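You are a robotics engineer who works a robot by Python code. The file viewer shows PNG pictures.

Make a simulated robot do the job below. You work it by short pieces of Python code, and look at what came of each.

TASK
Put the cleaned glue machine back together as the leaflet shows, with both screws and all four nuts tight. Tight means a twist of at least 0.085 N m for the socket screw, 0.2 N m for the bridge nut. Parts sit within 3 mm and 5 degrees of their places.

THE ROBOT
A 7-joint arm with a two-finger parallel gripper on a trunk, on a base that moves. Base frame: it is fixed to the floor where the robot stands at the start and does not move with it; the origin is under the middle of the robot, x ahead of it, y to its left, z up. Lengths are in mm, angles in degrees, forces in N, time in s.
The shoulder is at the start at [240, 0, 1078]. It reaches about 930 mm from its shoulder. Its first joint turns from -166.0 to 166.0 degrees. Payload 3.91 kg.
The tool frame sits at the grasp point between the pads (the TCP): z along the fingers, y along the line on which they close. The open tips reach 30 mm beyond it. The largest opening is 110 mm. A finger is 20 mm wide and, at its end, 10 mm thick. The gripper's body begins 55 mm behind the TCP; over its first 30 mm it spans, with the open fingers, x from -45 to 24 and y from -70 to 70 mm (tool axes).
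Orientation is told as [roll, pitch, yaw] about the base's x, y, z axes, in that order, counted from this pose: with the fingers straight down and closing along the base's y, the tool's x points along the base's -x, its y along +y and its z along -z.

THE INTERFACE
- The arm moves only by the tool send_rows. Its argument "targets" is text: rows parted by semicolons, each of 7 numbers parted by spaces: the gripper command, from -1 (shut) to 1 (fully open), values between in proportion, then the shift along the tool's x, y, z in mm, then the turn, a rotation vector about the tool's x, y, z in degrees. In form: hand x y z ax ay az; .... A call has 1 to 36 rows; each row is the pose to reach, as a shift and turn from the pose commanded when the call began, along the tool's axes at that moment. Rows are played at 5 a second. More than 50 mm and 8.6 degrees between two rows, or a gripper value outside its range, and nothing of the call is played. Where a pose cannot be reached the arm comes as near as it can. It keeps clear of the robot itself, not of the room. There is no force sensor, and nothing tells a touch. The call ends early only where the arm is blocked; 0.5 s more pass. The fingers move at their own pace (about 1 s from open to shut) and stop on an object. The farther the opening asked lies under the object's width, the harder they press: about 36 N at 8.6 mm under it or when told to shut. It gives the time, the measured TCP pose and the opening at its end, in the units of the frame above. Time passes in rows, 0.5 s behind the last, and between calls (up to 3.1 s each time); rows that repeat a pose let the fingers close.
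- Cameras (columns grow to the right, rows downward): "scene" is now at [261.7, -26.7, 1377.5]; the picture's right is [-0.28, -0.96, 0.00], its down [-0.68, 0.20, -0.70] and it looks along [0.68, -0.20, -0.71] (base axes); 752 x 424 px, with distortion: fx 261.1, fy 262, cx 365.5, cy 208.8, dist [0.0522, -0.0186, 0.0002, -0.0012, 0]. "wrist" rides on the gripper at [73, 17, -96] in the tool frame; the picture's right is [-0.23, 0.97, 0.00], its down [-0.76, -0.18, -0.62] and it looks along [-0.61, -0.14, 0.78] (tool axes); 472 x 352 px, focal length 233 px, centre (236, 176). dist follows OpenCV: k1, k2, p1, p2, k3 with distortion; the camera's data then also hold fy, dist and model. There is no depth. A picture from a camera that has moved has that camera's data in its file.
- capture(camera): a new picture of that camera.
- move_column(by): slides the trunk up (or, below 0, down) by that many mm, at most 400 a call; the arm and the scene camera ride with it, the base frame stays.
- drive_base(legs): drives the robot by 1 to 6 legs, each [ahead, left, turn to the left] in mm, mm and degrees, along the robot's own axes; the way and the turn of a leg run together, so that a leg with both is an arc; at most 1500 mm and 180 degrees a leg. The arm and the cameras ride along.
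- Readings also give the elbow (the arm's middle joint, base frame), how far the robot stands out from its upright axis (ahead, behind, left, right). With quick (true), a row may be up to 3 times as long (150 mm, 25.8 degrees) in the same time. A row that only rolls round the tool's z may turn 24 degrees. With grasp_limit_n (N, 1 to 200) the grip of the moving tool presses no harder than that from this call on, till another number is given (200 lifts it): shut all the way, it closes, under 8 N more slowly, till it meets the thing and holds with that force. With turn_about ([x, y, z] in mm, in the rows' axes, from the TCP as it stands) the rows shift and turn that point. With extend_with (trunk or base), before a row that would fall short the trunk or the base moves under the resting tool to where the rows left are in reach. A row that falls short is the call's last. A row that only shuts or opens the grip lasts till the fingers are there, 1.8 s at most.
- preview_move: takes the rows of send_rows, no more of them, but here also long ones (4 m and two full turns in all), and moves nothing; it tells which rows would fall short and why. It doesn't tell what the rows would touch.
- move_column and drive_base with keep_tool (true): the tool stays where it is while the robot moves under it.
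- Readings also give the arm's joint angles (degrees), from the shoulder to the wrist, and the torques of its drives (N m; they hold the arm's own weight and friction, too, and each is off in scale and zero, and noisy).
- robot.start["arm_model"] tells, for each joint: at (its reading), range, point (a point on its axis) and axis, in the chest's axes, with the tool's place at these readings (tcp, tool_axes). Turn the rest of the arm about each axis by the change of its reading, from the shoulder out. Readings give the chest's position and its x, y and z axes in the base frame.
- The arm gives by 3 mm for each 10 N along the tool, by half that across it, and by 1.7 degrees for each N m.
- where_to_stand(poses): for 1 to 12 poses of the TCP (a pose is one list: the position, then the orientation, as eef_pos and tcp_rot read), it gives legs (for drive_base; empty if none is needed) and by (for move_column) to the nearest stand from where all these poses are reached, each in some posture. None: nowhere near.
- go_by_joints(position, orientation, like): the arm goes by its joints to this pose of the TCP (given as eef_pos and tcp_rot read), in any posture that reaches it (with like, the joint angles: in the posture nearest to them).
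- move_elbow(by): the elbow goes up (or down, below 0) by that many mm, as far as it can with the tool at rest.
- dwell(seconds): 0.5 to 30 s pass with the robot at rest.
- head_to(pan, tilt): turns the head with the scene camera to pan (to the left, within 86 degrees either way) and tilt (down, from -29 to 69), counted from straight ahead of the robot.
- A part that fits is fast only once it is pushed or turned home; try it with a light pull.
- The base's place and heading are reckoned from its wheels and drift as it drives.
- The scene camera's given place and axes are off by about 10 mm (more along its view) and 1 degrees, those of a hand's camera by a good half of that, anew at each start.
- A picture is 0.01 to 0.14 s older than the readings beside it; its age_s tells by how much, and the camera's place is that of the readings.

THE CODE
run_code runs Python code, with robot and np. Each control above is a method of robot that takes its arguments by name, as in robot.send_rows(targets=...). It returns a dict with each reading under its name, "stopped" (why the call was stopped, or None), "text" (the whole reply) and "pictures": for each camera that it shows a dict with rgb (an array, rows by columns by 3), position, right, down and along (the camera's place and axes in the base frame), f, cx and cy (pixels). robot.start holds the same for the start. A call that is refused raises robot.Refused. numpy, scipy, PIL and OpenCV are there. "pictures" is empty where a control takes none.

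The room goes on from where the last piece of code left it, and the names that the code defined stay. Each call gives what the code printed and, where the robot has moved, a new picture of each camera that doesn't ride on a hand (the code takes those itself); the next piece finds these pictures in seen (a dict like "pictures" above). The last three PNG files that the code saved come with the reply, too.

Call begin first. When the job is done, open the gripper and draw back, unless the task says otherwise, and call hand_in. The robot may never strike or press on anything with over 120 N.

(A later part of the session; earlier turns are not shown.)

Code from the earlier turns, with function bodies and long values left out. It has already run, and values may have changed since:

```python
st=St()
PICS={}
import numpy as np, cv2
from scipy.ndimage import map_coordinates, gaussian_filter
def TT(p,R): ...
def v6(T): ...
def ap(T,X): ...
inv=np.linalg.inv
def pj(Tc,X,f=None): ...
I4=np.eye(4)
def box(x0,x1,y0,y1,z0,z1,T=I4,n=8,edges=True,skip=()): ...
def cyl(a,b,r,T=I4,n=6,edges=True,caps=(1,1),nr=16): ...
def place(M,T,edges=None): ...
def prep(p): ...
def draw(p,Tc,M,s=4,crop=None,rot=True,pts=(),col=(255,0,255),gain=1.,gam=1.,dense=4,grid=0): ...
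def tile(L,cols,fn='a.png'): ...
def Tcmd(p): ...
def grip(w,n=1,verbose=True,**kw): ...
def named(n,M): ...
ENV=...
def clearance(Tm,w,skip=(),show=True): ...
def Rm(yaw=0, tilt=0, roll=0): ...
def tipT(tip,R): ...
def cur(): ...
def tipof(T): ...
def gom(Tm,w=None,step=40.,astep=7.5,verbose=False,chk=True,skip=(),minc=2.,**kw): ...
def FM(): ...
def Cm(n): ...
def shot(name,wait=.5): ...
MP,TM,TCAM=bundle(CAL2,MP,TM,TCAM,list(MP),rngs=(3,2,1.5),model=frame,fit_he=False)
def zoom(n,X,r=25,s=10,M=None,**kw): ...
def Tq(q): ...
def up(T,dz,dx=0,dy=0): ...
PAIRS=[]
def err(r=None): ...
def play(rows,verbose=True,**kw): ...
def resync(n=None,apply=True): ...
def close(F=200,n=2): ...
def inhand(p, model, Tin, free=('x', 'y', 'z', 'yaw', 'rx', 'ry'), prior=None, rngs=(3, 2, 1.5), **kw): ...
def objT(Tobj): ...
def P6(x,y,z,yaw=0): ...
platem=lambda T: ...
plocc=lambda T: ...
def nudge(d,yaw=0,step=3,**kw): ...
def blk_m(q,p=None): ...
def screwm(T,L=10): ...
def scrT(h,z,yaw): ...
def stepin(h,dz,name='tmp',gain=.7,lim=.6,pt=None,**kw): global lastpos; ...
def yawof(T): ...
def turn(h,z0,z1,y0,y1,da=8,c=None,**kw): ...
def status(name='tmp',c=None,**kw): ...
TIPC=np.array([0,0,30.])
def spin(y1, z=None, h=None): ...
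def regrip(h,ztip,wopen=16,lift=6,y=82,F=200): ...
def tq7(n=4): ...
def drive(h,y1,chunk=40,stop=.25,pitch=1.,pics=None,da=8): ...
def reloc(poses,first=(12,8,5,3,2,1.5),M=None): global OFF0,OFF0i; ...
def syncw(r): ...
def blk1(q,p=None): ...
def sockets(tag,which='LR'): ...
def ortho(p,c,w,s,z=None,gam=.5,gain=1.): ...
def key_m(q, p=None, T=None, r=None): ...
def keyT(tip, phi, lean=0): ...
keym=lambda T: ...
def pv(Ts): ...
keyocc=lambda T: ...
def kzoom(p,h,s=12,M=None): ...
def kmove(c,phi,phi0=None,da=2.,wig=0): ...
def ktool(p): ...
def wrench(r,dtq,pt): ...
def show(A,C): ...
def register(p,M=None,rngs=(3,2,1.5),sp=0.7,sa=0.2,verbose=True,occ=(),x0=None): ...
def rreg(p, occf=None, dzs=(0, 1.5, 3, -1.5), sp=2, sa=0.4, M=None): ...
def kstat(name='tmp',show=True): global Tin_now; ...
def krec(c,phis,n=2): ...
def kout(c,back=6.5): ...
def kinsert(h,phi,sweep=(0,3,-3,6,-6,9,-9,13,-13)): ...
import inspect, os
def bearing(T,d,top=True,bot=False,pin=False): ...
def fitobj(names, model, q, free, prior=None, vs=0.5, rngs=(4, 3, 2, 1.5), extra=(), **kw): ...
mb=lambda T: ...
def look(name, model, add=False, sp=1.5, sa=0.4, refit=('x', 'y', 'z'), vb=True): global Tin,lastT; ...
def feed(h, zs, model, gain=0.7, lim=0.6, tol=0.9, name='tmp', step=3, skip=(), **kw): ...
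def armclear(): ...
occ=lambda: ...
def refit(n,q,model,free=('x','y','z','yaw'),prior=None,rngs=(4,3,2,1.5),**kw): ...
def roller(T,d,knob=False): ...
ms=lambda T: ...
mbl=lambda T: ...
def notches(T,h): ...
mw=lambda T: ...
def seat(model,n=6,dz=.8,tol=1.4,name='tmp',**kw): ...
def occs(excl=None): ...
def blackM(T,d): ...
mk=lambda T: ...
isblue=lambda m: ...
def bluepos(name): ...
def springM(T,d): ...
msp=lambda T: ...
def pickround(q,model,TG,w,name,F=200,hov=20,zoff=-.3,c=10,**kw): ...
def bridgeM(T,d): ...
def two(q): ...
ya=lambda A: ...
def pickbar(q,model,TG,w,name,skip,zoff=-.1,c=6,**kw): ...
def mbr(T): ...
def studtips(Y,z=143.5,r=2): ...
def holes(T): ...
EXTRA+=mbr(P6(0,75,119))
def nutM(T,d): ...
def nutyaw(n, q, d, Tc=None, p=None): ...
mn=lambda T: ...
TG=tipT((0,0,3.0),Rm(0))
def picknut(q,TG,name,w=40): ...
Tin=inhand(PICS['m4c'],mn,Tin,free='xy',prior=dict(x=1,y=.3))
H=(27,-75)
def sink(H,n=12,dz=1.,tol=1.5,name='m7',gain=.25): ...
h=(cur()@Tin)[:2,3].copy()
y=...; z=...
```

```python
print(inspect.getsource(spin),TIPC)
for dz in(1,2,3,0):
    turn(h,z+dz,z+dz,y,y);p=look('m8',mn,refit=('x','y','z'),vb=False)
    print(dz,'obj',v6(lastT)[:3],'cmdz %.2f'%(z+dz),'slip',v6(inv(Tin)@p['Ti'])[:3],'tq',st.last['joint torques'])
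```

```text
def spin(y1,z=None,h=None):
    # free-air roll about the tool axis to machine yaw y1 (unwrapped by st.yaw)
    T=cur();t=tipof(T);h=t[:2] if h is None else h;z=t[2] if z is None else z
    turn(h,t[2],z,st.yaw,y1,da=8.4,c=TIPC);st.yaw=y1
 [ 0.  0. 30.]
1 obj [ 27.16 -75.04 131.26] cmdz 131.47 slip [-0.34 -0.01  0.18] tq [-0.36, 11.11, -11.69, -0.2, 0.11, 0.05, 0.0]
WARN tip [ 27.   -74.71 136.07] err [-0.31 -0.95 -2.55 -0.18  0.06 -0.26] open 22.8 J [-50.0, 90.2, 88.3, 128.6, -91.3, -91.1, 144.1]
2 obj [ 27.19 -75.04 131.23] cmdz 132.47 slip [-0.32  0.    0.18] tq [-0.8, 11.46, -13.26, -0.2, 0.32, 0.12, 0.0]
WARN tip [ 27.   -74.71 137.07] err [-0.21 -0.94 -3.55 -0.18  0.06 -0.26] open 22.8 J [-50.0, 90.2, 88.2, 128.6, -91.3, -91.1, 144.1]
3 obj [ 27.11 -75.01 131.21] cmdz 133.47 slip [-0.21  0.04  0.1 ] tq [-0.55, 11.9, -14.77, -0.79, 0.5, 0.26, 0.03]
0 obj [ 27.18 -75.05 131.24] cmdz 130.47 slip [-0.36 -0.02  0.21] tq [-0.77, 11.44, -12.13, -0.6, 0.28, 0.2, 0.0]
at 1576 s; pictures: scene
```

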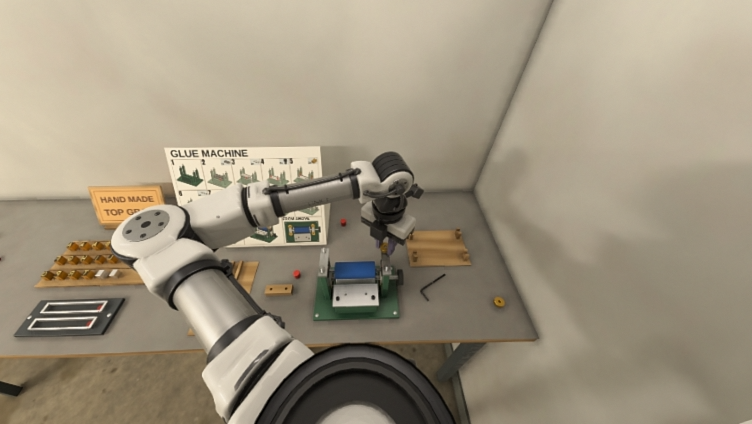

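```python
def nutlook(name,H,zn,yaw,vb=True):
    p=shot(name);T=P6(*H,zn,yaw);register(p,occ=[m for m in place(mn(T),I4,False) if m['k']=='cyl'],sp=1.2,sa=.3,verbose=False)
    ex=[cyl((*H,127),(*H,143.5),2.9,edges=False)]
    def mod(q): return [m for m in mn(Tq(q)) if m['k']!='ring' and not(m['k']=='cyl' and m['edges'])]
    q=fitobj([name],mod,dict(x=H[0],y=H[1],z=zn,yaw=yaw),['x','y','z','yaw'],prior=dict(x=.08,y=.08,z=1.5,yaw=6),rngs=(3,2,1.5),extra=ex,verbose=False)[0]
    if vb: print('   nut z %.2f dyaw %.1f'%(q['z'],q['yaw']-yaw),'tip',tipof(p['Tm']),'cmd',tipof(cur()))
    return p,q
def stroke(H,zn,y0=82,span=300,chunk=60,stop=.15,name='m9',back=True,da=8):
    global hc
    if back:
        grip(35,2,False);t=tipof(cur());turn(hc,t[2]+.5,zn+3.6,st.yaw,y0,da=8.4,c=TIPC);st.yaw=y0
        p,q=nutlook(name,H,zn,y0);zn=.5*(zn+q['z']);e=np.r_[H,zn+3.6]-tipof(p['Tm']);hc=hc+np.clip(e[:2]*.5,-.5,.5)
        z=tipof(cur())[2]+np.clip(e[2]*.5,-.8,.8);turn(hc,z,z,y0,y0,c=TIPC);play([(st.p,st.R,-1.)]*2,False,grasp_limit_n=200)
    z=tipof(cur())[2];out=[];y1=y0-span;t=0
    while st.yaw>y1+.1:
        y=max(y1,st.yaw-chunk);dz=(st.yaw-y)/360
        r=turn(hc,z,z-dz,st.yaw,y,da=da,c=TIPC);z-=dz;zn-=dz;st.yaw=y;t=r['joint torques'][6]
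        if t>stop*.7: t=(t+2*tq7(2))/3
        out.append((round(y),round(t,2),r['joint torques'][2],r['opening']))
        if t>stop: break
    print(out);return zn,t
hc=np.array([26.9,-74.6]);zn=131.2
for k in range(3):
    zn,t=stroke(H,zn,chunk=60 if zn>129.3 else 30)
    if t>.15: break
print(zn)
p,q=nutlook('m9',H,zn,st.yaw)
tile([zoom('m9',(*H,140),(40,36),10,gam=.8),zoom('m9',(*H,140),(40,36),10,M=FM()+mn(Tq(q)),gam=.8,dense=2)],2,'a.png')
```

```text
nut z 131.75 dyaw 6.6 tip [ 27.45 -75.18 132.5 ] cmd [ 26.9 -74.6 134.8]
WARN tip [ 26.67 -74.51 135.6 ] err [ 1.31 -0.43 -3.68  0.03  0.18 -0.06] open 34.8 J [-49.9, 95.2, 90.0, 128.4, -94.1, -86.9, -155.7]
WARN tip [ 26.67 -74.51 135.6 ] err [-0.28 -0.04 -2.78  0.04  0.28 -0.06] open 24.5 J [-49.9, 95.3, 89.8, 128.5, -94.3, -87.1, -155.7]
WARN tip [ 26.67 -74.51 135.43] err [ 0.01 -0.14 -2.81  0.03 -0.06 -0.36] open 24.5 J [-49.9, 93.1, 88.9, 128.5, -93.1, -89.1, -95.8]
WARN tip [ 26.67 -74.51 135.27] err [-0.08 -0.38 -2.75 -0.02 -0.07 -0.36] open 24.5 J [-49.8, 91.9, 88.0, 128.6, -92.6, -90.5, -35.8]
WARN tip [ 26.67 -74.51 135.1 ] err [-0.2  -0.4  -2.78 -0.03 -0.22 -0.26] open 24.5 J [-49.8, 90.8, 87.3, 128.6, -92.2, -91.6, 24.2]
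[(22, 0.07, -12.12, 24.5), (-38, 0.07, -12.29, 24.5), (-98, 0.04, -12.14, 24.5), (-158, 0.04, -11.94, 24.5), (-218, 0.05, -12.25, 24.5)]
   nut z 130.91 dyaw 6.5 tip [ 26.74 -75.36 134.62] cmd [ 26.67 -74.51 134.24]
WARN tip [ 26.8  -74.33 133.95] err [ 0.89 -2.64  0.37 -0.16 -0.14 -0.26] open 24.0 J [-50.0, 93.3, 89.0, 128.6, -93.0, -88.6, -95.6]
WARN tip [ 26.8  -74.33 133.79] err [ 0.9  -3.02  0.44 -0.3  -0.1  -0.46] open 24.0 J [-50.0, 90.5, 87.6, 128.6, -91.8, -91.4, -35.6]
WARN tip [ 26.8  -74.33 133.62] err [ 0.5  -3.08  0.4  -0.19  0.11 -0.36] open 24.0 J [-49.8, 88.3, 86.5, 128.5, -90.9, -93.7, 24.2]
[(22, 0.08, -8.73, 24.0), (-38, 0.04, -7.94, 24.0), (-98, 0.08, -8.58, 24.0), (-158, 0.08, -8.93, 23.9), (-218, 0.03, -9.27, 23.9)]
   nut z 129.95 dyaw 7.1 tip [ 26.97 -74.97 133.34] cmd [ 26.8  -74.33 133.54]
[(22, 0.07, -8.13, 22.5), (-38, 0.04, -8.48, 22.5), (-98, 0.01, -8.69, 22.6), (-158, 0.04, -10.82, 22.8), (-218, 0.09, -8.91, 22.8)]
129.11290071943645
   nut z 128.69 dyaw 7.5 tip [ 26.95 -74.86 131.91] cmd [ 26.82 -74.35 132.81]
at 1640 s; pictures: scene, a.png
```

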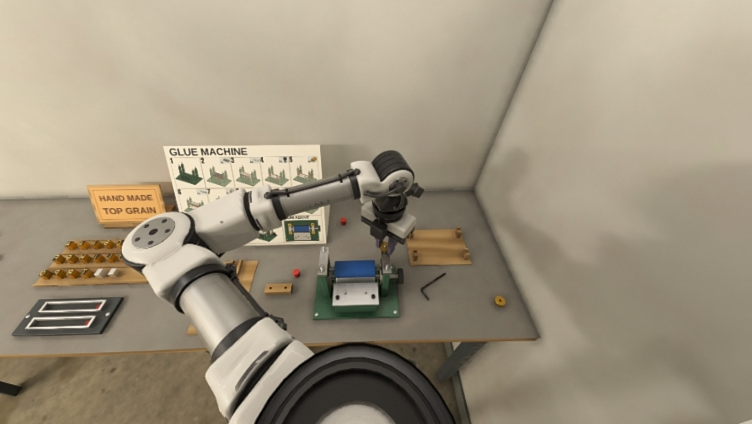

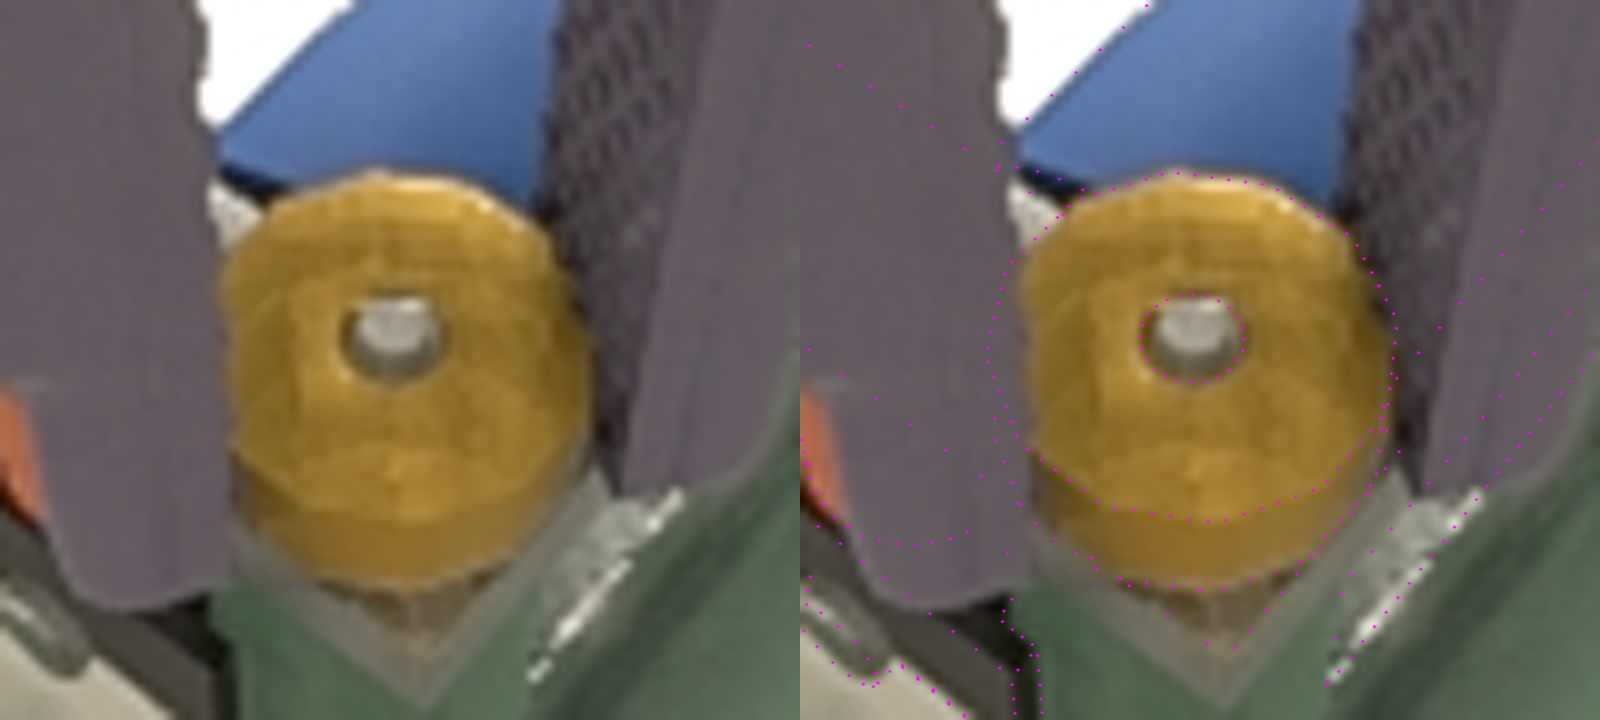

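```python
zn=128.9
for k in range(3):
    zn,t=stroke(H,zn,chunk=20,stop=.16)
    if t>.16: break
print(zn,t,st.yaw)
p,q=nutlook('m9',H,zn,st.yaw)
tile([zoom('m9',(*H,138),(40,36),10,gam=.8),zoom('m9',(*H,138),(40,36),10,M=FM()+mn(Tq(q)),gam=.8,dense=2)],2,'a.png')
```

```text
nut z 129.14 dyaw 7.1 tip [ 27.08 -74.4  131.98] cmd [ 26.82 -74.35 132.5 ]
[(62, 0.07, -9.22, 24.1), (42, 0.06, -9.31, 24.1), (22, 0.08, -8.54, 24.1), (2, 0.01, -9.09, 24.1), (-18, 0.09, -8.13, 24.1), (-38, 0.03, -8.43, 24.1), (-58, 0.04, -8.09, 24.1), (-78, 0.08, -8.87, 24.0), (-98, 0.08, -8.68, 24.0), (-118, 0.06, -8.96, 24.0), (-138, 0.08, -8.7, 24.0), (-158, 0.12, -8.63, 24.0), (-178, 0.07, -8.22, 24.0), (-198, 0.09, -7.93, 24.0), (-218, 0.12, -8.06, 24.0)]
   nut z 128.39 dyaw 5.5 tip [ 27.29 -74.87 131.13] cmd [ 26.78 -74.65 131.79]
WARN tip [ 26.63 -74.72 131.95] err [ 2.5  -0.92 -1.42 -0.09 -0.2   0.44] open 22.8 J [-49.6, 85.5, 84.8, 128.6, -89.5, -96.7, -76.6]
[(62, 0.12, -9.37, 22.8), (42, 0.15, -9.38, 22.8), (22, 0.16, -8.43, 22.8), (2, 0.2, -8.38, 22.8)]
128.06532370414845 0.19999999999999998 2
   nut z 127.63 dyaw -3.8 tip [ 27.32 -74.79 130.6 ] cmd [ 26.63 -74.72 131.95]
at 1685 s; pictures: scene, a.png
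```

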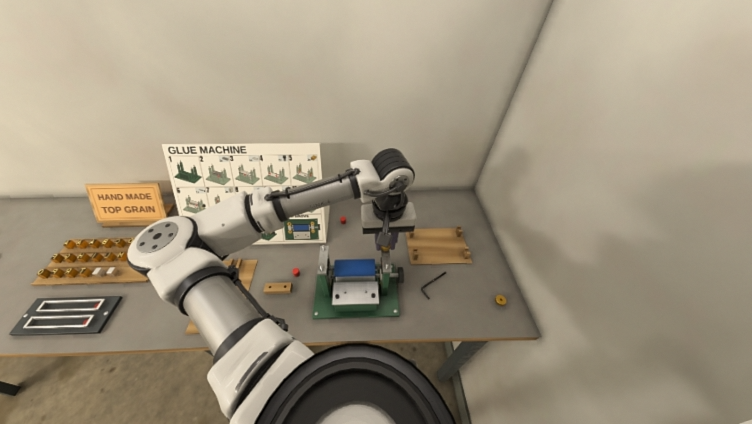

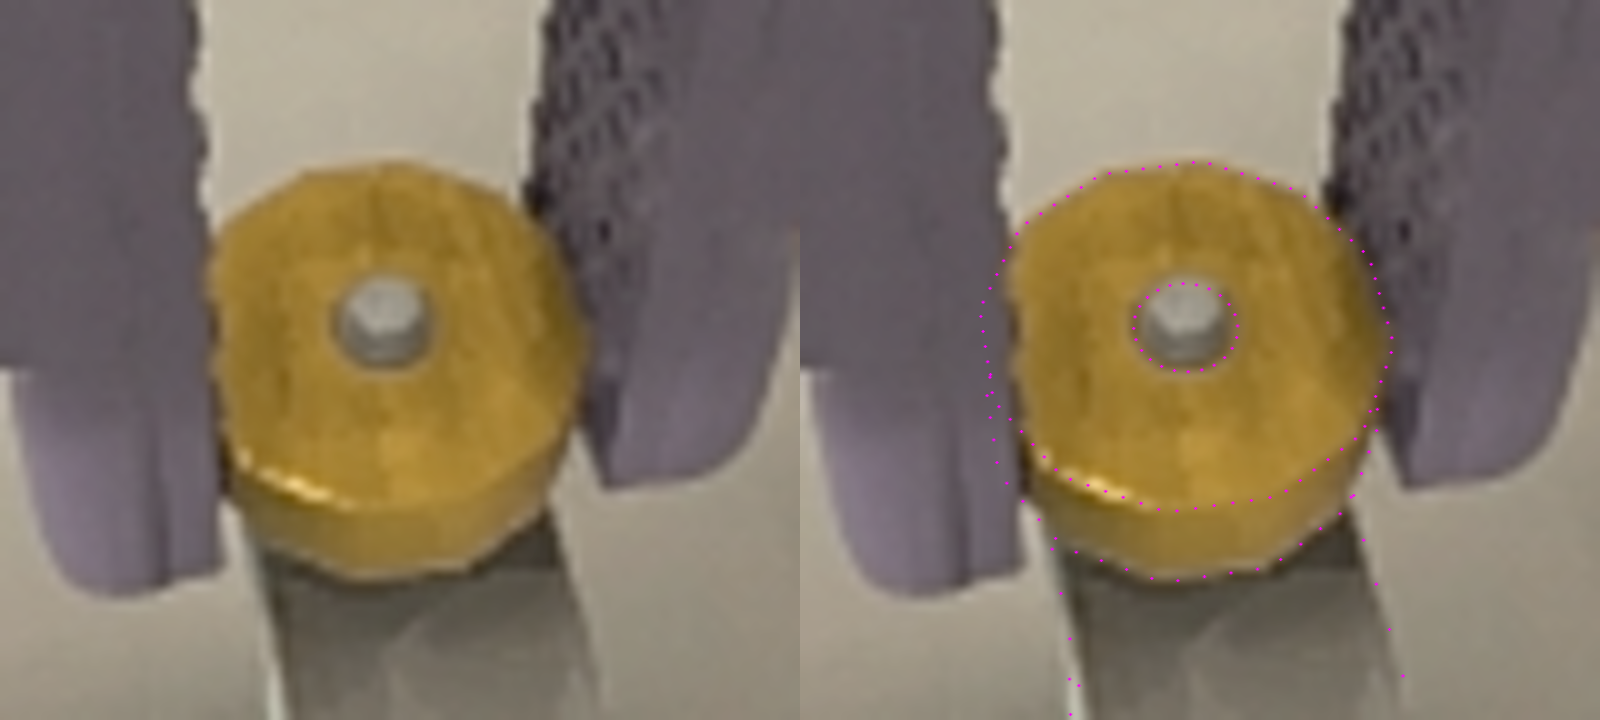

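```python
def phase12(p,Tc,c,H=12.8,hc=3.8,dbg=False):
    # direction of the nut's flats (deg, mod 30) in the frame of Tc; c = nut origin
    prep(p);o=Tc[:3,3];az=np.arctan2(o[1]-c[1],o[0]-c[0]);rows=[];rs=np.arange(10.8,14.4,.1)
    for k,(z,th) in enumerate(((H,az+np.pi+np.radians(np.arange(-65,66,2.5))),(hc,az+np.radians(np.arange(-55,56,2.5))),(H,az+np.radians(np.arange(-55,56,2.5))))):
        X=np.stack([c[0]+rs[None]*np.cos(th)[:,None],c[1]+rs[None]*np.sin(th)[:,None],np.full((len(th),len(rs)),c[2]+z)],-1);uv=pj(Tc,X)
        V=np.stack([map_coordinates(p['sm'][i],[uv[...,1],uv[...,0]],order=3,mode='nearest') for i in range(3)],-1)
        G=np.linalg.norm(V[:,6:]-V[:,:-6],axis=-1);r=rs[3:-3];j=G.argmax(1);g=G.max(1)
        w=np.maximum(G-.7*g[:,None],0)*(np.abs(r[None]-r[j][:,None])<.7);re=(w*r).sum(1)/w.sum(1)
        mk_=p['mask'][uv[:,20,1].round().astype(int),uv[:,20,0].round().astype(int)]
        ok=(g>8)&~mk_&(j>1)&(j<len(r)-2)
        rows+=[(k,t,x,min(1,gg/25)) for t,x,gg in zip(th[ok],re[ok],g[ok])]
    R=np.array(rows);k,t,x,w=R.T
    A=np.stack([np.cos(12*t),np.sin(12*t)]+[(k==i)*f for i in range(3) for f in(1,np.cos(t),np.sin(t))],1);w0=w.copy()
    for it in range(5):
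        b=np.linalg.lstsq(A*w[:,None],x*w,rcond=1e-6)[0];e=x-A@b;w=w0/np.sqrt(1+(e/.12)**2)
    ph=np.degrees(np.arctan2(b[1],b[0]))/12-15;return (ph+15)%30-15,float(np.hypot(b[0],b[1]))
w30=lambda a:(a+15)%30-15
for n in['m0','m1','m2','m4a','m4b']: print(n,phase12(PICS[n],Cm(n),np.array([99,33.8,-10])))
for n in['m4c','m6','m7','m8']:
    print(n,'rel',phase12(PICS[n],TG@TCAM,(TG@PICS[n].get('Ti',Tin))[:3,3]),PICS[n]['open'])
a,amp=phase12(PICS['m9'],Cm('m9'),np.array([*H,127.7]));print('m9',a,amp,'rel',w30(a-st.yaw))
```

```text
m0 (np.float64(-7.547990858724117), 0.11759574243414482)
m1 (np.float64(-8.09258780329358), 0.15759517581083476)
m2 (np.float64(-9.014642442711573), 0.1475226409613898)
m4a (np.float64(-8.705959424104062), 0.16649039294267864)
m4b (np.float64(-8.016542767411519), 0.1553147456087075)
m4c rel (np.float64(0.22512164166501947), 0.17721432052061437) 23.4
m6 rel (np.float64(5.133790409176907), 0.14236663318731782) 22.9
m7 rel (np.float64(7.040166742437545), 0.11953272649792952) 22.9
m8 rel (np.float64(7.36362320448713), 0.14920080067399313) 22.8
m9 -3.554995038133015 0.15521461976434828 rel -5.554995038133015
at 1685 s; pictures: none, as the robot has not moved
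```

```python
NUT={};NUT[H]=dict(z=127.7,flat=st.yaw)   # hand yaw at which the pads lie on its flats
grip(36,2,False);gom(up(cur(),45),step=12,minc=.3)
ENV['nutRB']=named('nutRB',[cyl((27,-75,127),(27,-75,141),13)]);EXTRA+=[cyl((27,-75,131.3),(27,-75,140.3),12.6,edges=False)]
st.last=robot.move_elbow(by=110);print(st.last['joint angles'],err())
ENV['key']=named('key',[box(-70,40,-230,-130,-10,-4)])
q=dict(x=-52,y=-376,z=-10,yaw=0);TG=tipT((0,0,3.3),Rm(0))
for y in(0,-30,-60,30): print(y,clearance(Tq(dict(q,yaw=y))@TG,40,show=False)[2:5])
for y,t in((0,(0,8)),(0,(0,12))): print(clearance(Tq(q)@tipT((0,0,4),Rm(0,t[0],-t[1])),40,show=False)[:5])
print(pv([tipT((-20,-250,180),Rm(0)),tipT((-52,-360,60),Rm(0))]))
```

```text
[-51.0, 110.3, 89.4, 127.7, -106.6, -78.3, -72.5] [ 0.67 -0.63 -1.93 -0.   -0.    0.04]
0 [(3.3, 'fR', 'table'), (7.0, 'body', 'wallR'), (29.0, 'wrist', 'wallR')]
-30 [(3.3, 'fL', 'table'), (3.3, 'fR', 'table'), (28.9, 'conn', 'wallR')]
-60 [(3.3, 'fR', 'table'), (16.2, 'body', 'wallR'), (19.0, 'conn', 'wallR')]
30 [(3.3, 'fL', 'table'), (3.3, 'fR', 'table'), (23.8, 'cam', 'wallR')]
[(-0.2, 'fL', 'table'), (6.8, 'fR', 'table'), (21.4, 'body', 'wallR'), (29.8, 'j6', 'wallR'), (48.2, 'wrist', 'wallR')]
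[(-2.2, 'fL', 'table'), (8.2, 'fR', 'table'), (27.9, 'body', 'wallR'), (44.0, 'j6', 'wallR'), (57.9, 'wrist', 'wallR')]
every row is in reach
at 1689 s; pictures: scene
```

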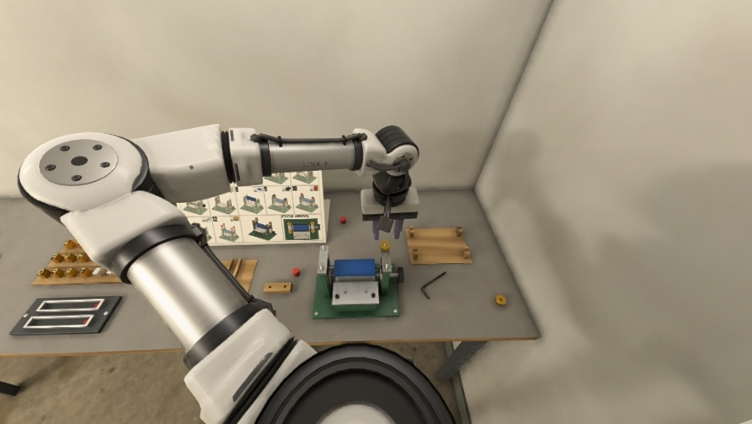

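```python
TG=tipT((0,0,3.8),Rm(0,8));q=dict(x=-52,y=-376,z=-10,yaw=-90);clearance(Tq(q)@TG,42)
gom([tipT((0,-200,185),Rm(-45,4)),tipT((-50,-350,150),Rm(-90,8)),up(Tq(q)@TG,40)],w=42,verbose=True);armclear();shot('m10')
q=refit('m10',q,mn,free='xyz',rngs=(8,6,4,3,2));a,amp=phase12(PICS['m10'],Cm('m10'),np.array([q['x'],q['y'],q['z']]));print(a,amp)
q['yaw']=-90+w30(a)
tile([zoom('m10',(q['x'],q['y'],0),(60,45),8,M=mn(Tq(q)),gam=.8,dense=2)],1,'a.png')
```

```text
clear [(2.4, 'fL', 'table'), (2.4, 'fR', 'table'), (29.8, 'j6', 'wallR'), (34.4, 'conn', 'wallR')]
 tip [ -52.  -376.    33.8] err [ 2.23  0.43 -2.08  0.1   0.09 -0.17] open 41.6 J [-3.4, 88.0, 103.1, 114.0, -80.4, -71.3, -17.5]
elbow [ 20.69   4.88 340.79] forearm axis to wallR 100.0
n 60 med 0.23 x=-54.62(0.07) y=-376.25(0.18) z=-9.59(0.27)
10.683111627685765 0.14574113080140558
at 1693 s; pictures: scene, a.png
```

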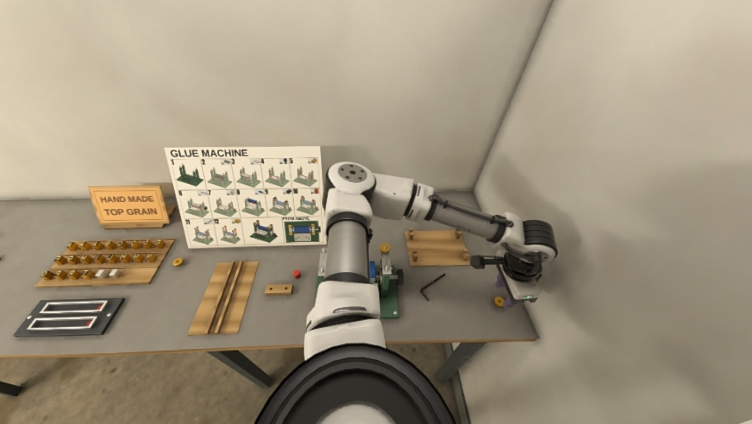

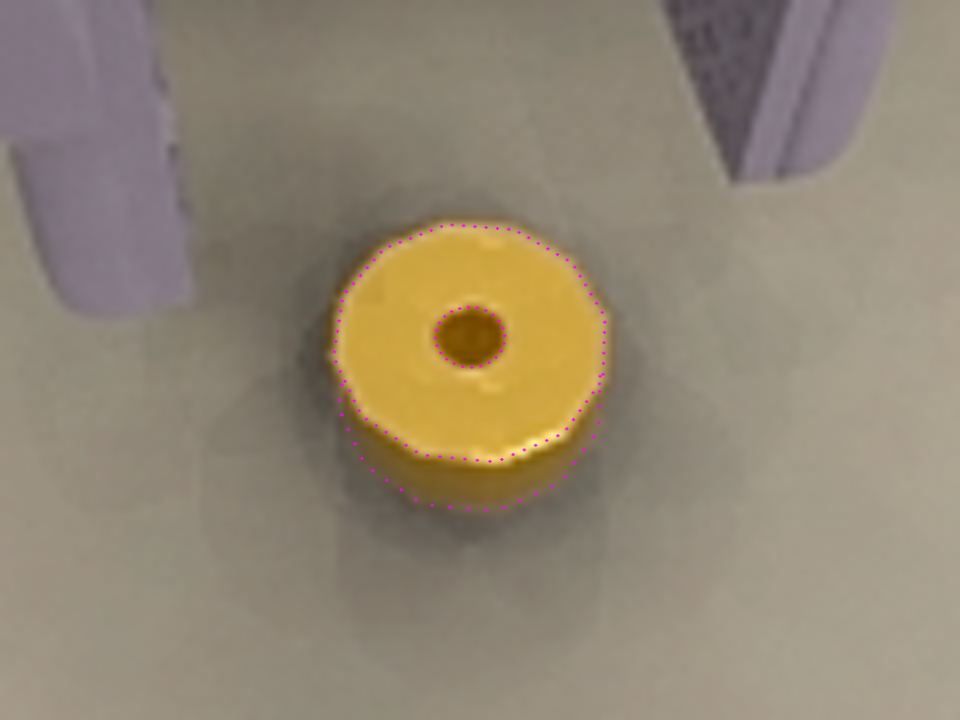

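```python
def picknut(q,TG,name,ty,w=40):
    # ty: hand yaw; the nut's own yaw is measured apart
    def fit(n,q,rn):
        q=refit(n,q,mn,free='xyz',rngs=rn,prior=dict(z=.35));a,_=phase12(PICS[n],Cm(n),np.array([q['x'],q['y'],q['z']]));q['yaw']=ty+w30(a-ty);return q
    PT=lambda q,dz=0:P6(q['x'],q['y'],q['z']+dz,ty)@TG
    gom(PT(q,20),w=w);shot(name+'a');q=fit(name+'a',q,(5,4,3,2))
    gom(PT(q,6),step=6);gom(PT(q,1.5),step=3,minc=1);shot(name+'b');q2=fit(name+'b',q,(3,2,1.5))
    assert max(abs(q2['x']-q['x']),abs(q2['y']-q['y']))<3
    gom(PT(q2),step=2,minc=.5);shot(name+'b');q2=fit(name+'b',q2,(3,2,1.5))
    a0=zoom(name+'b',Tq(q2)[:3,3]+[0,0,9],(45,40),7,M=mn(Tq(q2)),dense=2,gam=.8)
    T0=cur();close(200);gom(up(cur(),6),step=3,minc=.3);gom(up(cur(),40),step=15);p=shot(name+'c',1.5)
    Ti=inv(T0)@Tq(q2);Ti=TT(Ti[:3,3]*[1,0,1],inv(TG)[:3,:3])
    Ti=inhand(p,mn,Ti,free='xyz',prior=dict(x=1,y=.3,z=.2));rel,_=phase12(p,TG@TCAM,(TG@Ti)[:3,3]);Ti=Ti@P6(0,0,0,rel)
    Ti=inhand(p,mn,Ti,free='xyz',prior=dict(x=1,y=.3,z=.3));print('in hand',v6(TG@Ti),st.last['opening'])
    u,v=pj(TCAM,ap(Ti,[0,0,9]));return Ti,[a0,draw(p,TCAM,mn(Ti),7,(u-45,v-40,u+45,v+40),dense=2,gam=.8)]
Tin,L=picknut(q,TG,'m11',-86.8,42);tile(L,2,'a.png')
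```

```text
n 60 med 0.19 x=-53.95(0.06) y=-375.30(0.20) z=-8.95(0.28)
n 60 med 0.15 x=-54.22(0.06) y=-374.65(0.20) z=-8.27(0.25)
n 60 med 0.11 x=-54.48(0.06) y=-373.74(0.21) z=-7.80(0.25)
closed 24.2 err [ 0.96 -0.88 -0.89 -0.11  0.09 -0.17]
WARN tip [ -54.22 -374.65   41.53] err [-1.65  0.4  -3.6  -0.11  0.09 -0.17] open 24.2 J [-3.5, 88.5, 101.9, 115.2, -80.7, -72.6, -21.4]
n 48 med 0.27 x=0.86(0.16) y=-0.04(0.07) z=-0.03(0.18)
n 50 med 0.22 x=0.21(0.19) y=-0.00(0.09) z=-0.17(0.24)
in hand [ 0.16 -0.02  0.26 -0.   -0.    7.46] 24.2
at 1702 s; pictures: scene, a.png
```

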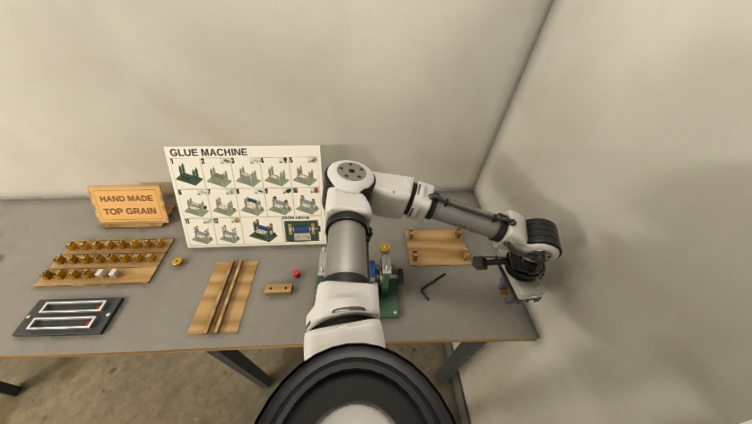

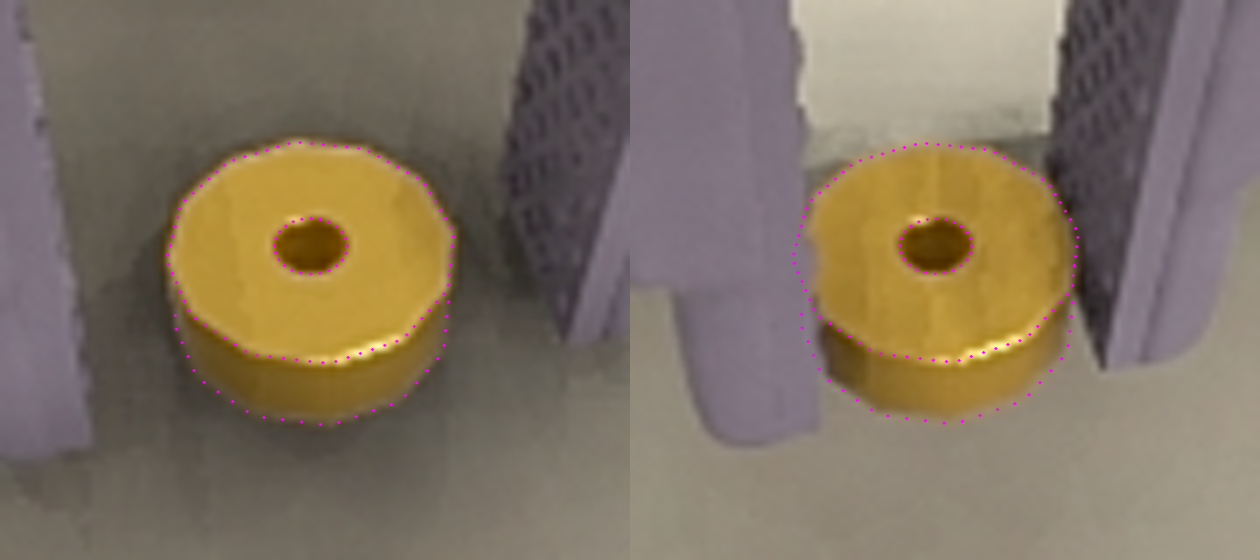

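```python
p=PICS['m11c'];Tin=inhand(p,mn,Tin,free='xyz',prior=dict(x=1,y=.3,z=.8));print(v6(TG@Tin))
H=(-27,-75);Y0=-90+7.5
gom([objT(P6(-50,-350,180,Y0)),objT(P6(*H,180,Y0))],verbose=True);armclear()
gom(objT(P6(*H,155,Y0)),step=8);p=look('m12',mn,refit=('x','y'),sp=2.5,add=True)
p=feed(H,[149,147],mn,name='m13',gain=.7,tol=1.8,lim=1.2,refit=('x','y'),sp=2.5)
tile([zoom('m13',(*H,148),(40,36),10,gam=.8),zoom('m13',(*H,148),(40,36),10,M=FM()+mn(lastT),gam=.8,dense=2)],2,'a.png')
```

```text
n 50 med 0.23 x=0.27(0.27) y=-0.10(0.12) z=-0.34(0.35)
[ 0.43 -0.08 -0.07 -0.   -0.    7.46]
 tip [-26.92 -74.56 183.87] err [-0.36 -1.67 -1.64 -0.4  -0.1  -0.09] open 24.2 J [-59.3, 92.4, 80.4, 138.4, -100.8, -86.6, 15.1]
elbow [-155.7   299.64  382.91] forearm axis to stud 264.0
obj [-26.98 -74.87 151.47   0.18  -0.01 -82.58] cmd [-27. -75. 155.] slip [-0.09  0.06  0.   -0.   -0.    0.  ] tq [-0.68, 9.59, -8.43, -0.54, -0.2, 0.17]
obj [-27.02 -75.03 150.29   0.25   0.06 -82.59] cmd [-27.01 -75.09 152.53] slip [-0.09  0.07  0.   -0.   -0.    0.  ] tq [-0.58, 9.49, -8.44, -0.44, -0.09, 0.26]
obj [-27.07 -74.97 149.11   0.18  -0.   -82.58] cmd [-26.99 -75.07 150.53] slip [-0.09  0.05  0.   -0.   -0.    0.  ] tq [-0.36, 9.28, -8.6, -0.6, -0.16, 0.21]
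CONTACT? 2.1060553946762752
at 1709 s; pictures: scene, a.png
```

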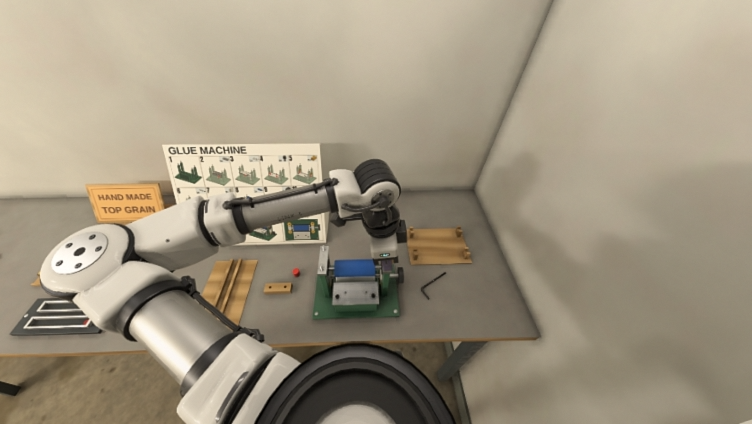

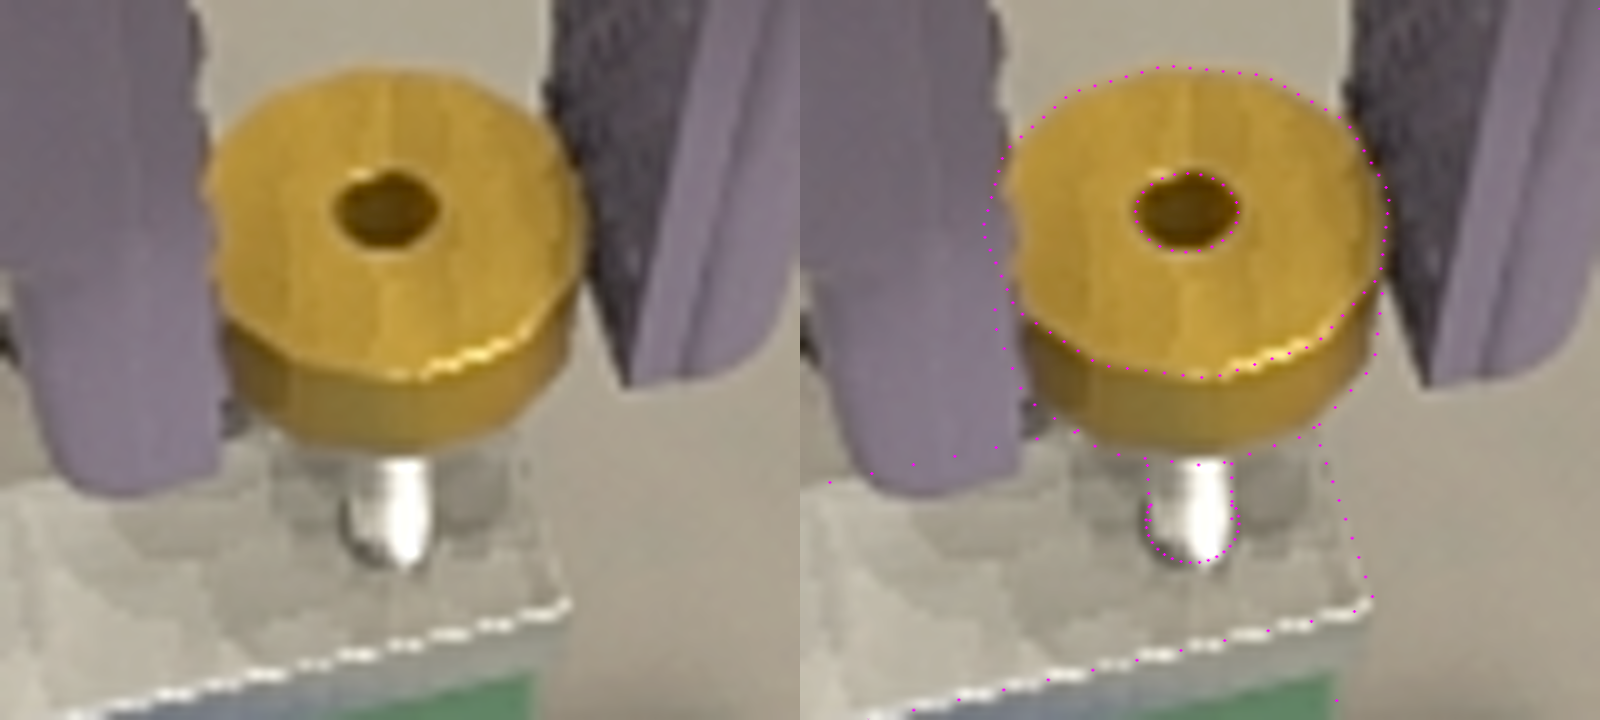

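```python
def sink(H,n=20,dz=1.2,name='m7',gain=.25):
    t0=st.last['joint torques'][2];zs=[lastT[2,3]]
    for i in range(n):
        g=gain if lastT[2,3]>141 else .08
        d=np.clip((np.array(H)-lastT[:2,3])*g,-.3,.3);nudge([d[0],d[1],-(dz if lastT[2,3]>134.5 else .8)],step=1.3,minc=.3);p=look(name,mn,refit=('x','y'),sp=2.5);zs.append(lastT[2,3])
        t=st.last['joint torques'][2]
        if t-t0>1.0 or (len(zs)>3 and zs[-4]-zs[-1]<.8): break
    return p
p=sink(H,name='m14')
tile([zoom('m14',(*H,142),(40,36),10,gam=.8),zoom('m14',(*H,142),(40,36),10,M=FM()+mn(lastT),gam=.8,dense=2)],2,'a.png')
```

```text
obj [-27.03 -75.04 147.36   0.19   0.04 -82.6 ] cmd [-26.98 -75.08 149.33] slip [-0.08  0.05  0.   -0.   -0.    0.  ] tq [-0.42, 9.29, -8.9, -0.63, -0.19, 0.21]
obj [-27.09 -74.96 146.43   0.21   0.01 -82.59] cmd [-26.97 -75.07 148.13] slip [-0.09  0.05  0.   -0.   -0.    0.  ] tq [-0.6, 9.61, -8.66, -0.58, -0.16, 0.21]
obj [-27.11 -74.9  145.38   0.21  -0.04 -82.61] cmd [-26.95 -75.08 146.93] slip [-0.1   0.04  0.   -0.   -0.    0.  ] tq [-0.38, 9.95, -8.4, -0.53, -0.14, 0.19]
obj [-27.12 -74.91 144.25   0.19  -0.06 -82.62] cmd [-26.92 -75.1  145.73] slip [-0.11  0.05  0.   -0.   -0.    0.  ] tq [-0.53, 9.69, -8.64, -0.61, -0.11, 0.2]
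obj [-27.12 -74.95 143.12   0.19  -0.06 -82.62] cmd [-26.89 -75.12 144.53] slip [-0.09  0.05  0.   -0.   -0.    0.  ] tq [-0.52, 9.21, -8.55, -0.59, -0.14, 0.21]
obj [-26.69 -74.78 141.48   0.12  -0.1  -82.54] cmd [-26.86 -75.14 143.33] slip [-0.12  0.04  0.   -0.   -0.    0.  ] tq [-0.5, 9.16, -8.62, -0.52, -0.15, 0.22]
WARN tip [-26.86 -74.76 146.  ] err [ 0.22 -0.09 -2.6  -0.   -0.2  -0.27] open 24.2 J [-59.3, 91.7, 85.4, 138.9, -96.5, -84.1, 15.0]
obj [-26.68 -74.76 140.37   0.09  -0.14 -82.57] cmd [-26.94 -75.19 142.13] slip [-0.11  0.06  0.   -0.   -0.    0.  ] tq [-0.87, 9.64, -8.37, -0.5, -0.17, 0.25]
obj [-26.64 -74.99 139.2    0.2   -0.   -82.59] cmd [-26.96 -75.21 140.93] slip [-0.15  0.04  0.   -0.   -0.    0.  ] tq [-0.62, 9.44, -8.65, -0.47, -0.12, 0.21]
obj [-26.56 -75.05 138.02   0.16   0.02 -82.59] cmd [-26.99 -75.21 139.73] slip [-0.14  0.05  0.   -0.   -0.    0.  ] tq [-0.8, 9.66, -8.49, -0.25, -0.18, 0.17]
obj [-26.53 -75.09 136.88   0.15   0.03 -82.55] cmd [-27.03 -75.21 138.53] slip [-0.1   0.06  0.   -0.   -0.    0.  ] tq [-0.37, 9.56, -8.72, -0.43, -0.12, 0.16]
obj [-26.63 -75.03 135.92   0.17  -0.03 -82.59] cmd [-27.06 -75.2  137.33] slip [-0.11  0.06  0.   -0.   -0.    0.  ] tq [-0.69, 9.74, -8.56, -0.42, -0.13, 0.19]
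obj [-26.55 -75.03 134.73   0.11  -0.04 -82.59] cmd [-27.09 -75.2  136.13] slip [-0.12  0.06  0.   -0.   -0.    0.  ] tq [-0.62, 9.64, -8.57, -0.41, -0.15, 0.15]
obj [-26.55 -74.92 133.43   0.01  -0.05 -82.56] cmd [-27.13 -75.19 134.93] slip [-0.11  0.07  0.   -0.   -0.    0.  ] tq [-0.49, 9.77, -8.68, -0.36, -0.14, 0.36]
obj [-26.7  -74.48 132.29   0.04   0.11 -82.57] cmd [-27.17 -75.2  134.13] slip [-0.28  0.14  0.   -0.   -0.    0.  ] tq [-0.31, 9.48, -8.99, -0.75, 0.02, 0.62]
obj [-26.72 -74.48 132.27   0.04   0.08 -82.58] cmd [-27.19 -75.24 133.33] slip [-0.29  0.14  0.   -0.   -0.    0.  ] tq [-0.52, 9.49, -8.64, -0.18, -0.07, 0.31]
obj [-26.76 -74.48 132.35   0.01   0.13 -82.56] cmd [-27.21 -75.28 132.53] slip [-0.29  0.14  0.   -0.   -0.    0.  ] tq [-0.29, 9.34, -7.73, -0.31, -0.21, 0.07]
obj [-26.73 -74.53 132.29  -0.01   0.13 -82.5 ] cmd [-27.23 -75.33 131.73] slip [-0.28  0.14  0.   -0.   -0.    0.  ] tq [-0.52, 9.05, -6.34, 0.01, -0.02, 0.1]
at 1726 s; pictures: scene, a.png
```

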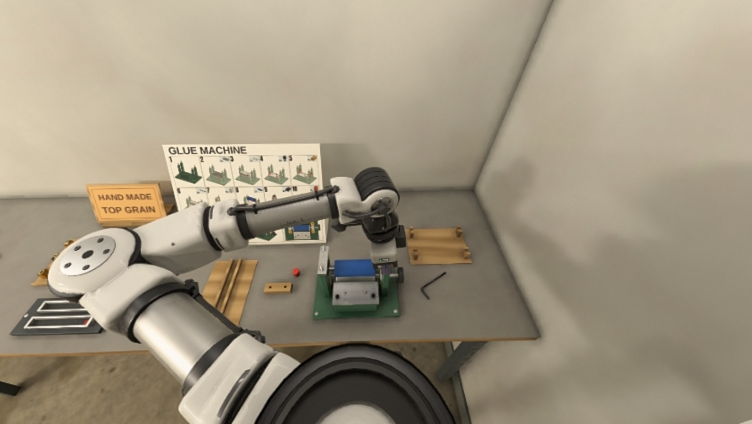

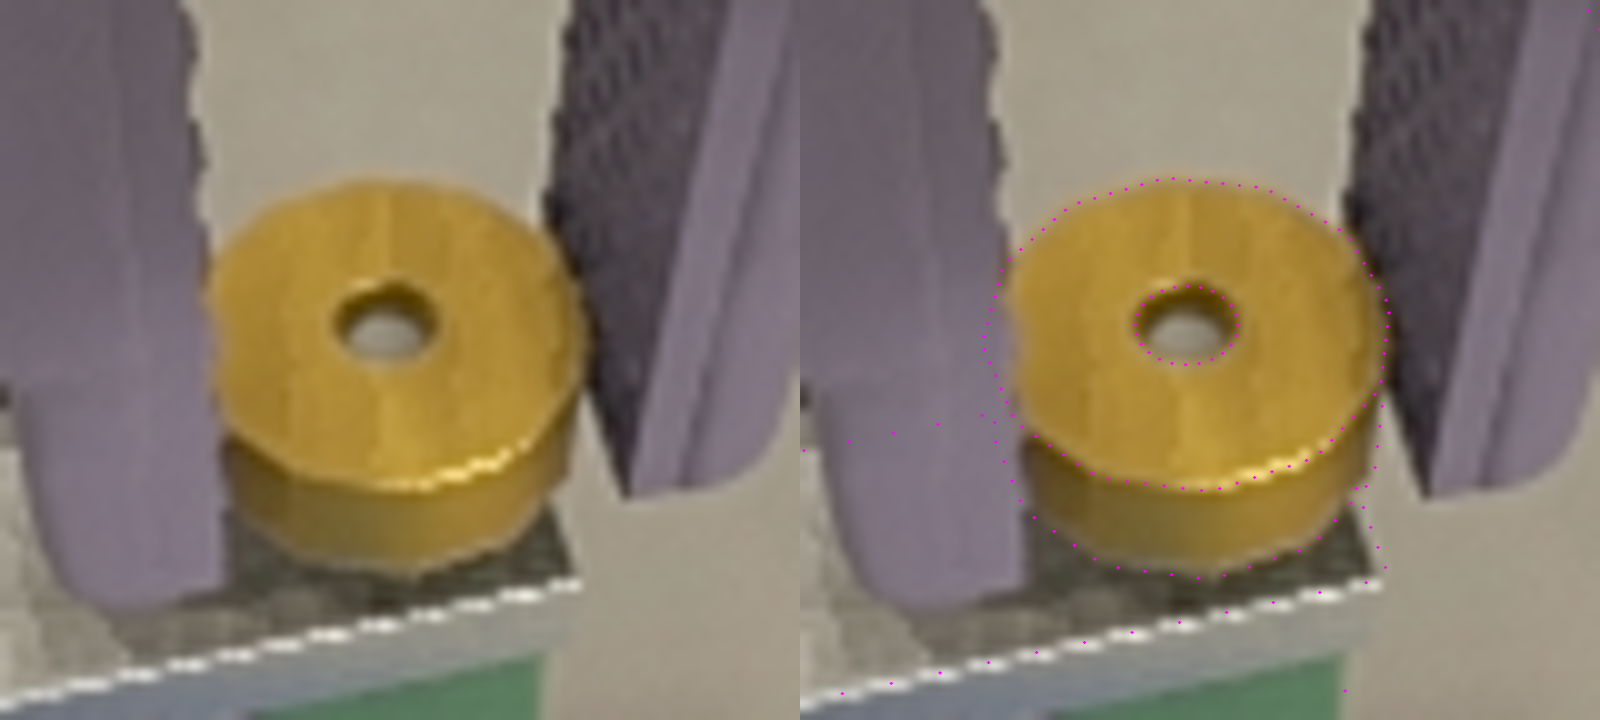

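```python
nudge([0,0,2],step=1,minc=.3);grip(36,2,False)
gom(tipT((*H,139),Rm(-90)),step=2,astep=4,minc=.3);st.yaw=-90.
PAIRS[:]=PAIRS[-3:]
for y in(-90,-30,30,75):
    turn(np.array(H,float),139,139,st.yaw,y,da=8.4,c=TIPC);st.yaw=y;p,q=nutlook('m15',H,132.4,-82.5+30*round((y+82.5)/30));PAIRS.append((Tcmd(p),TM@p['Tm'],.45,.12))
resync()
hc=np.array(H,float);zn=132.4
def stroke(H,zn,y0=75,span=315,chunk=63,stop=.15,name='m9',press=0.,da=8,vb=True):
    global hc
    grip(35,2,False);t=tipof(cur());turn(hc,t[2]+.3,zn+3.6,st.yaw,y0,da=8.4,c=TIPC);st.yaw=y0
    p,q=nutlook(name,H,zn,y0,vb=False);a,_=phase12(p,Cm(p),np.array([*H,q['z']]))
    zn=.5*(zn+q['z']);e=np.r_[H,zn+3.6]-tipof(p['Tm']);hc=hc+np.clip(e[:2]*.4,-.5,.5)
    z=tipof(cur())[2]+np.clip(e[2]*.5,-.8,.8);turn(hc,z,z,y0,y0,c=TIPC);play([(st.p,st.R,-1.)]*2,False,grasp_limit_n=200)
    print('nut z %.2f rel %.1f'%(q['z'],w30(a-y0)),'tip err',-e,'w',st.last['opening'],end=' ')
    if press: z-=press;turn(hc,z,z,y0,y0,c=TIPC)
    out=[];y1=y0-span;t=0
    while st.yaw>y1+.1:
        y=max(y1,st.yaw-chunk);dz=(st.yaw-y)/360
        r=turn(hc,z,z-dz,st.yaw,y,da=da,c=TIPC);z-=dz;zn-=dz;st.yaw=y;t=r['joint torques'][6]
        if t>stop*.7: t=(t+2*tq7(2))/3
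        out.append((round(y),round(t,2),r['joint torques'][2],r['opening']))
        if t>stop: break
    print(out,'J7',st.last['joint angles'][6]);return zn,t
zn,t=stroke(H,zn,press=1.5)
z=tipof(cur())[2]
for dz in(2,3.2,.8):
    turn(hc,z+dz,z+dz,st.yaw,st.yaw,c=TIPC);p,q=nutlook('m15',H,zn,st.yaw);print(dz,st.last['joint torques'])
```

```text
nut z 131.93 dyaw -0.4 tip [-26.59 -74.35 137.53] cmd [-27. -75. 139.]
   nut z 131.02 dyaw 0.7 tip [-26.93 -74.01 136.63] cmd [-27. -75. 139.]
   nut z 132.77 dyaw -0.5 tip [-26.57 -74.67 136.64] cmd [-27. -75. 139.]
   nut z 132.28 dyaw -1.3 tip [-26.52 -75.02 136.95] cmd [-27. -75. 139.]
offset [ 0.83  0.08 -1.87  0.   -0.02 -0.19] 11
applied [ 0.83  0.08 -1.87  0.   -0.02 -0.19]
nut z 132.29 rel -7.6 tip err [-0.64 -0.04 -0.11] w 24.3 [(12, 0.07, -7.07, 24.3), (-51, 0.07, -7.16, 24.3), (-114, 0.08, -6.89, 24.3), (-177, 0.04, -7.17, 24.3), (-240, 0.04, -7.04, 24.3)] J7 159.5
   nut z 130.76 dyaw -6.6 tip [-26.81 -75.23 135.04] cmd [-26.75 -74.98 135.68]
2 [-0.61, 10.24, -11.01, -0.47, 0.17, 0.05, -0.04]
WARN tip [-26.75 -74.98 136.88] err [ 0.23 -0.58 -3.16  0.03 -0.04  0.04] open 24.3 J [-53.0, 90.6, 88.1, 138.2, -91.8, -90.9, 159.4]
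   nut z 130.80 dyaw -5.8 tip [-26.8  -75.24 135.1 ] cmd [-26.75 -74.98 136.88]
3.2 [-0.73, 10.48, -11.89, -0.86, 0.28, 0.11, 0.01]
   nut z 130.76 dyaw -7.1 tip [-26.81 -75.22 135.01] cmd [-26.75 -74.98 134.48]
0.8 [-0.43, 9.58, -7.91, 0.01, -0.11, 0.07, 0.0]
at 1754 s; pictures: scene
```

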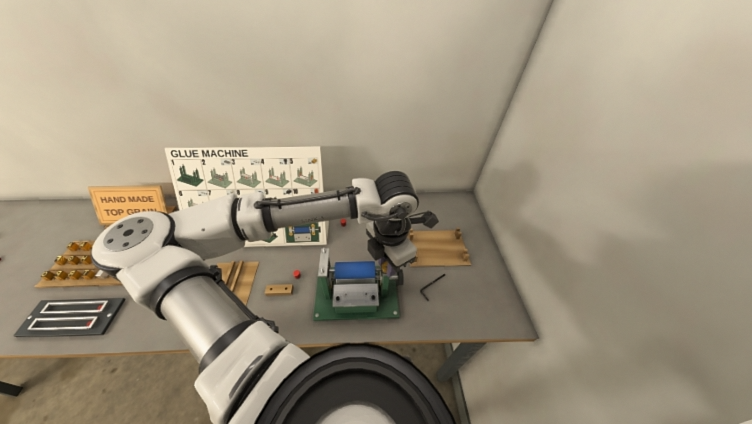

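```python
zn=131.2
for k in range(7):
    zn,t=stroke(H,zn,y0=60,span=270,chunk=67.5 if zn>129.6 else 30,stop=.16)
    if t>.16: break
print(zn,t,st.yaw)
p,q=nutlook('m16',H,zn,st.yaw)
tile([zoom('m16',(*H,138),(40,36),10,gam=.8),zoom('m16',(*H,138),(40,36),10,M=FM()+mn(Tq(q)),gam=.8,dense=2)],2,'a.png')
```

```text
nut z 131.64 rel -6.7 tip err [ 0.17 -0.27  0.07] w 22.5 [(-8, 0.05, -8.17, 22.5), (-75, 0.08, -8.15, 22.5), (-142, 0.01, -8.63, 22.5), (-210, 0.02, -7.33, 22.5)] J7 129.8
nut z 130.76 rel -8.5 tip err [-0.16 -0.24  0.61] w 23.1 [(-8, 0.0, -8.2, 23.1), (-75, -0.03, -8.6, 23.1), (-142, 0.07, -8.63, 23.1), (-210, 0.06, -8.15, 23.1)] J7 129.6
nut z 130.02 rel -7.8 tip err [ 0.01 -0.42 -0.36] w 22.9 [(-8, 0.04, -8.0, 22.9), (-75, 0.01, -7.37, 22.9), (-142, 0.09, -8.67, 22.9), (-210, 0.0, -9.39, 22.9)] J7 129.6
nut z 129.29 rel -5.2 tip err [ 0.09 -0.04 -0.42] w 22.8 [(30, 0.03, -7.52, 22.8), (0, 0.05, -8.49, 22.8), (-30, 0.05, -8.43, 22.8), (-60, 0.06, -8.34, 22.8), (-90, 0.01, -8.44, 22.8), (-120, 0.05, -8.47, 22.8), (-150, 0.04, -8.31, 22.8), (-180, 0.07, -8.58, 22.8), (-210, 0.0, -8.37, 22.8)] J7 129.8
nut z 128.75 rel -6.0 tip err [-0.06  0.03 -0.5 ] w 22.8 [(30, 0.06, -8.6, 22.8), (0, 0.1, -8.34, 22.8), (-30, 0.09, -8.29, 22.8), (-60, 0.17, -7.77, 22.9)] J7 -20.7
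128.29991751533578 0.17 -60
   nut z 127.69 dyaw -5.9 tip [-27.   -74.78 131.42] cmd [-26.77 -74.61 132.03]
at 1849 s; pictures: scene, a.png
```

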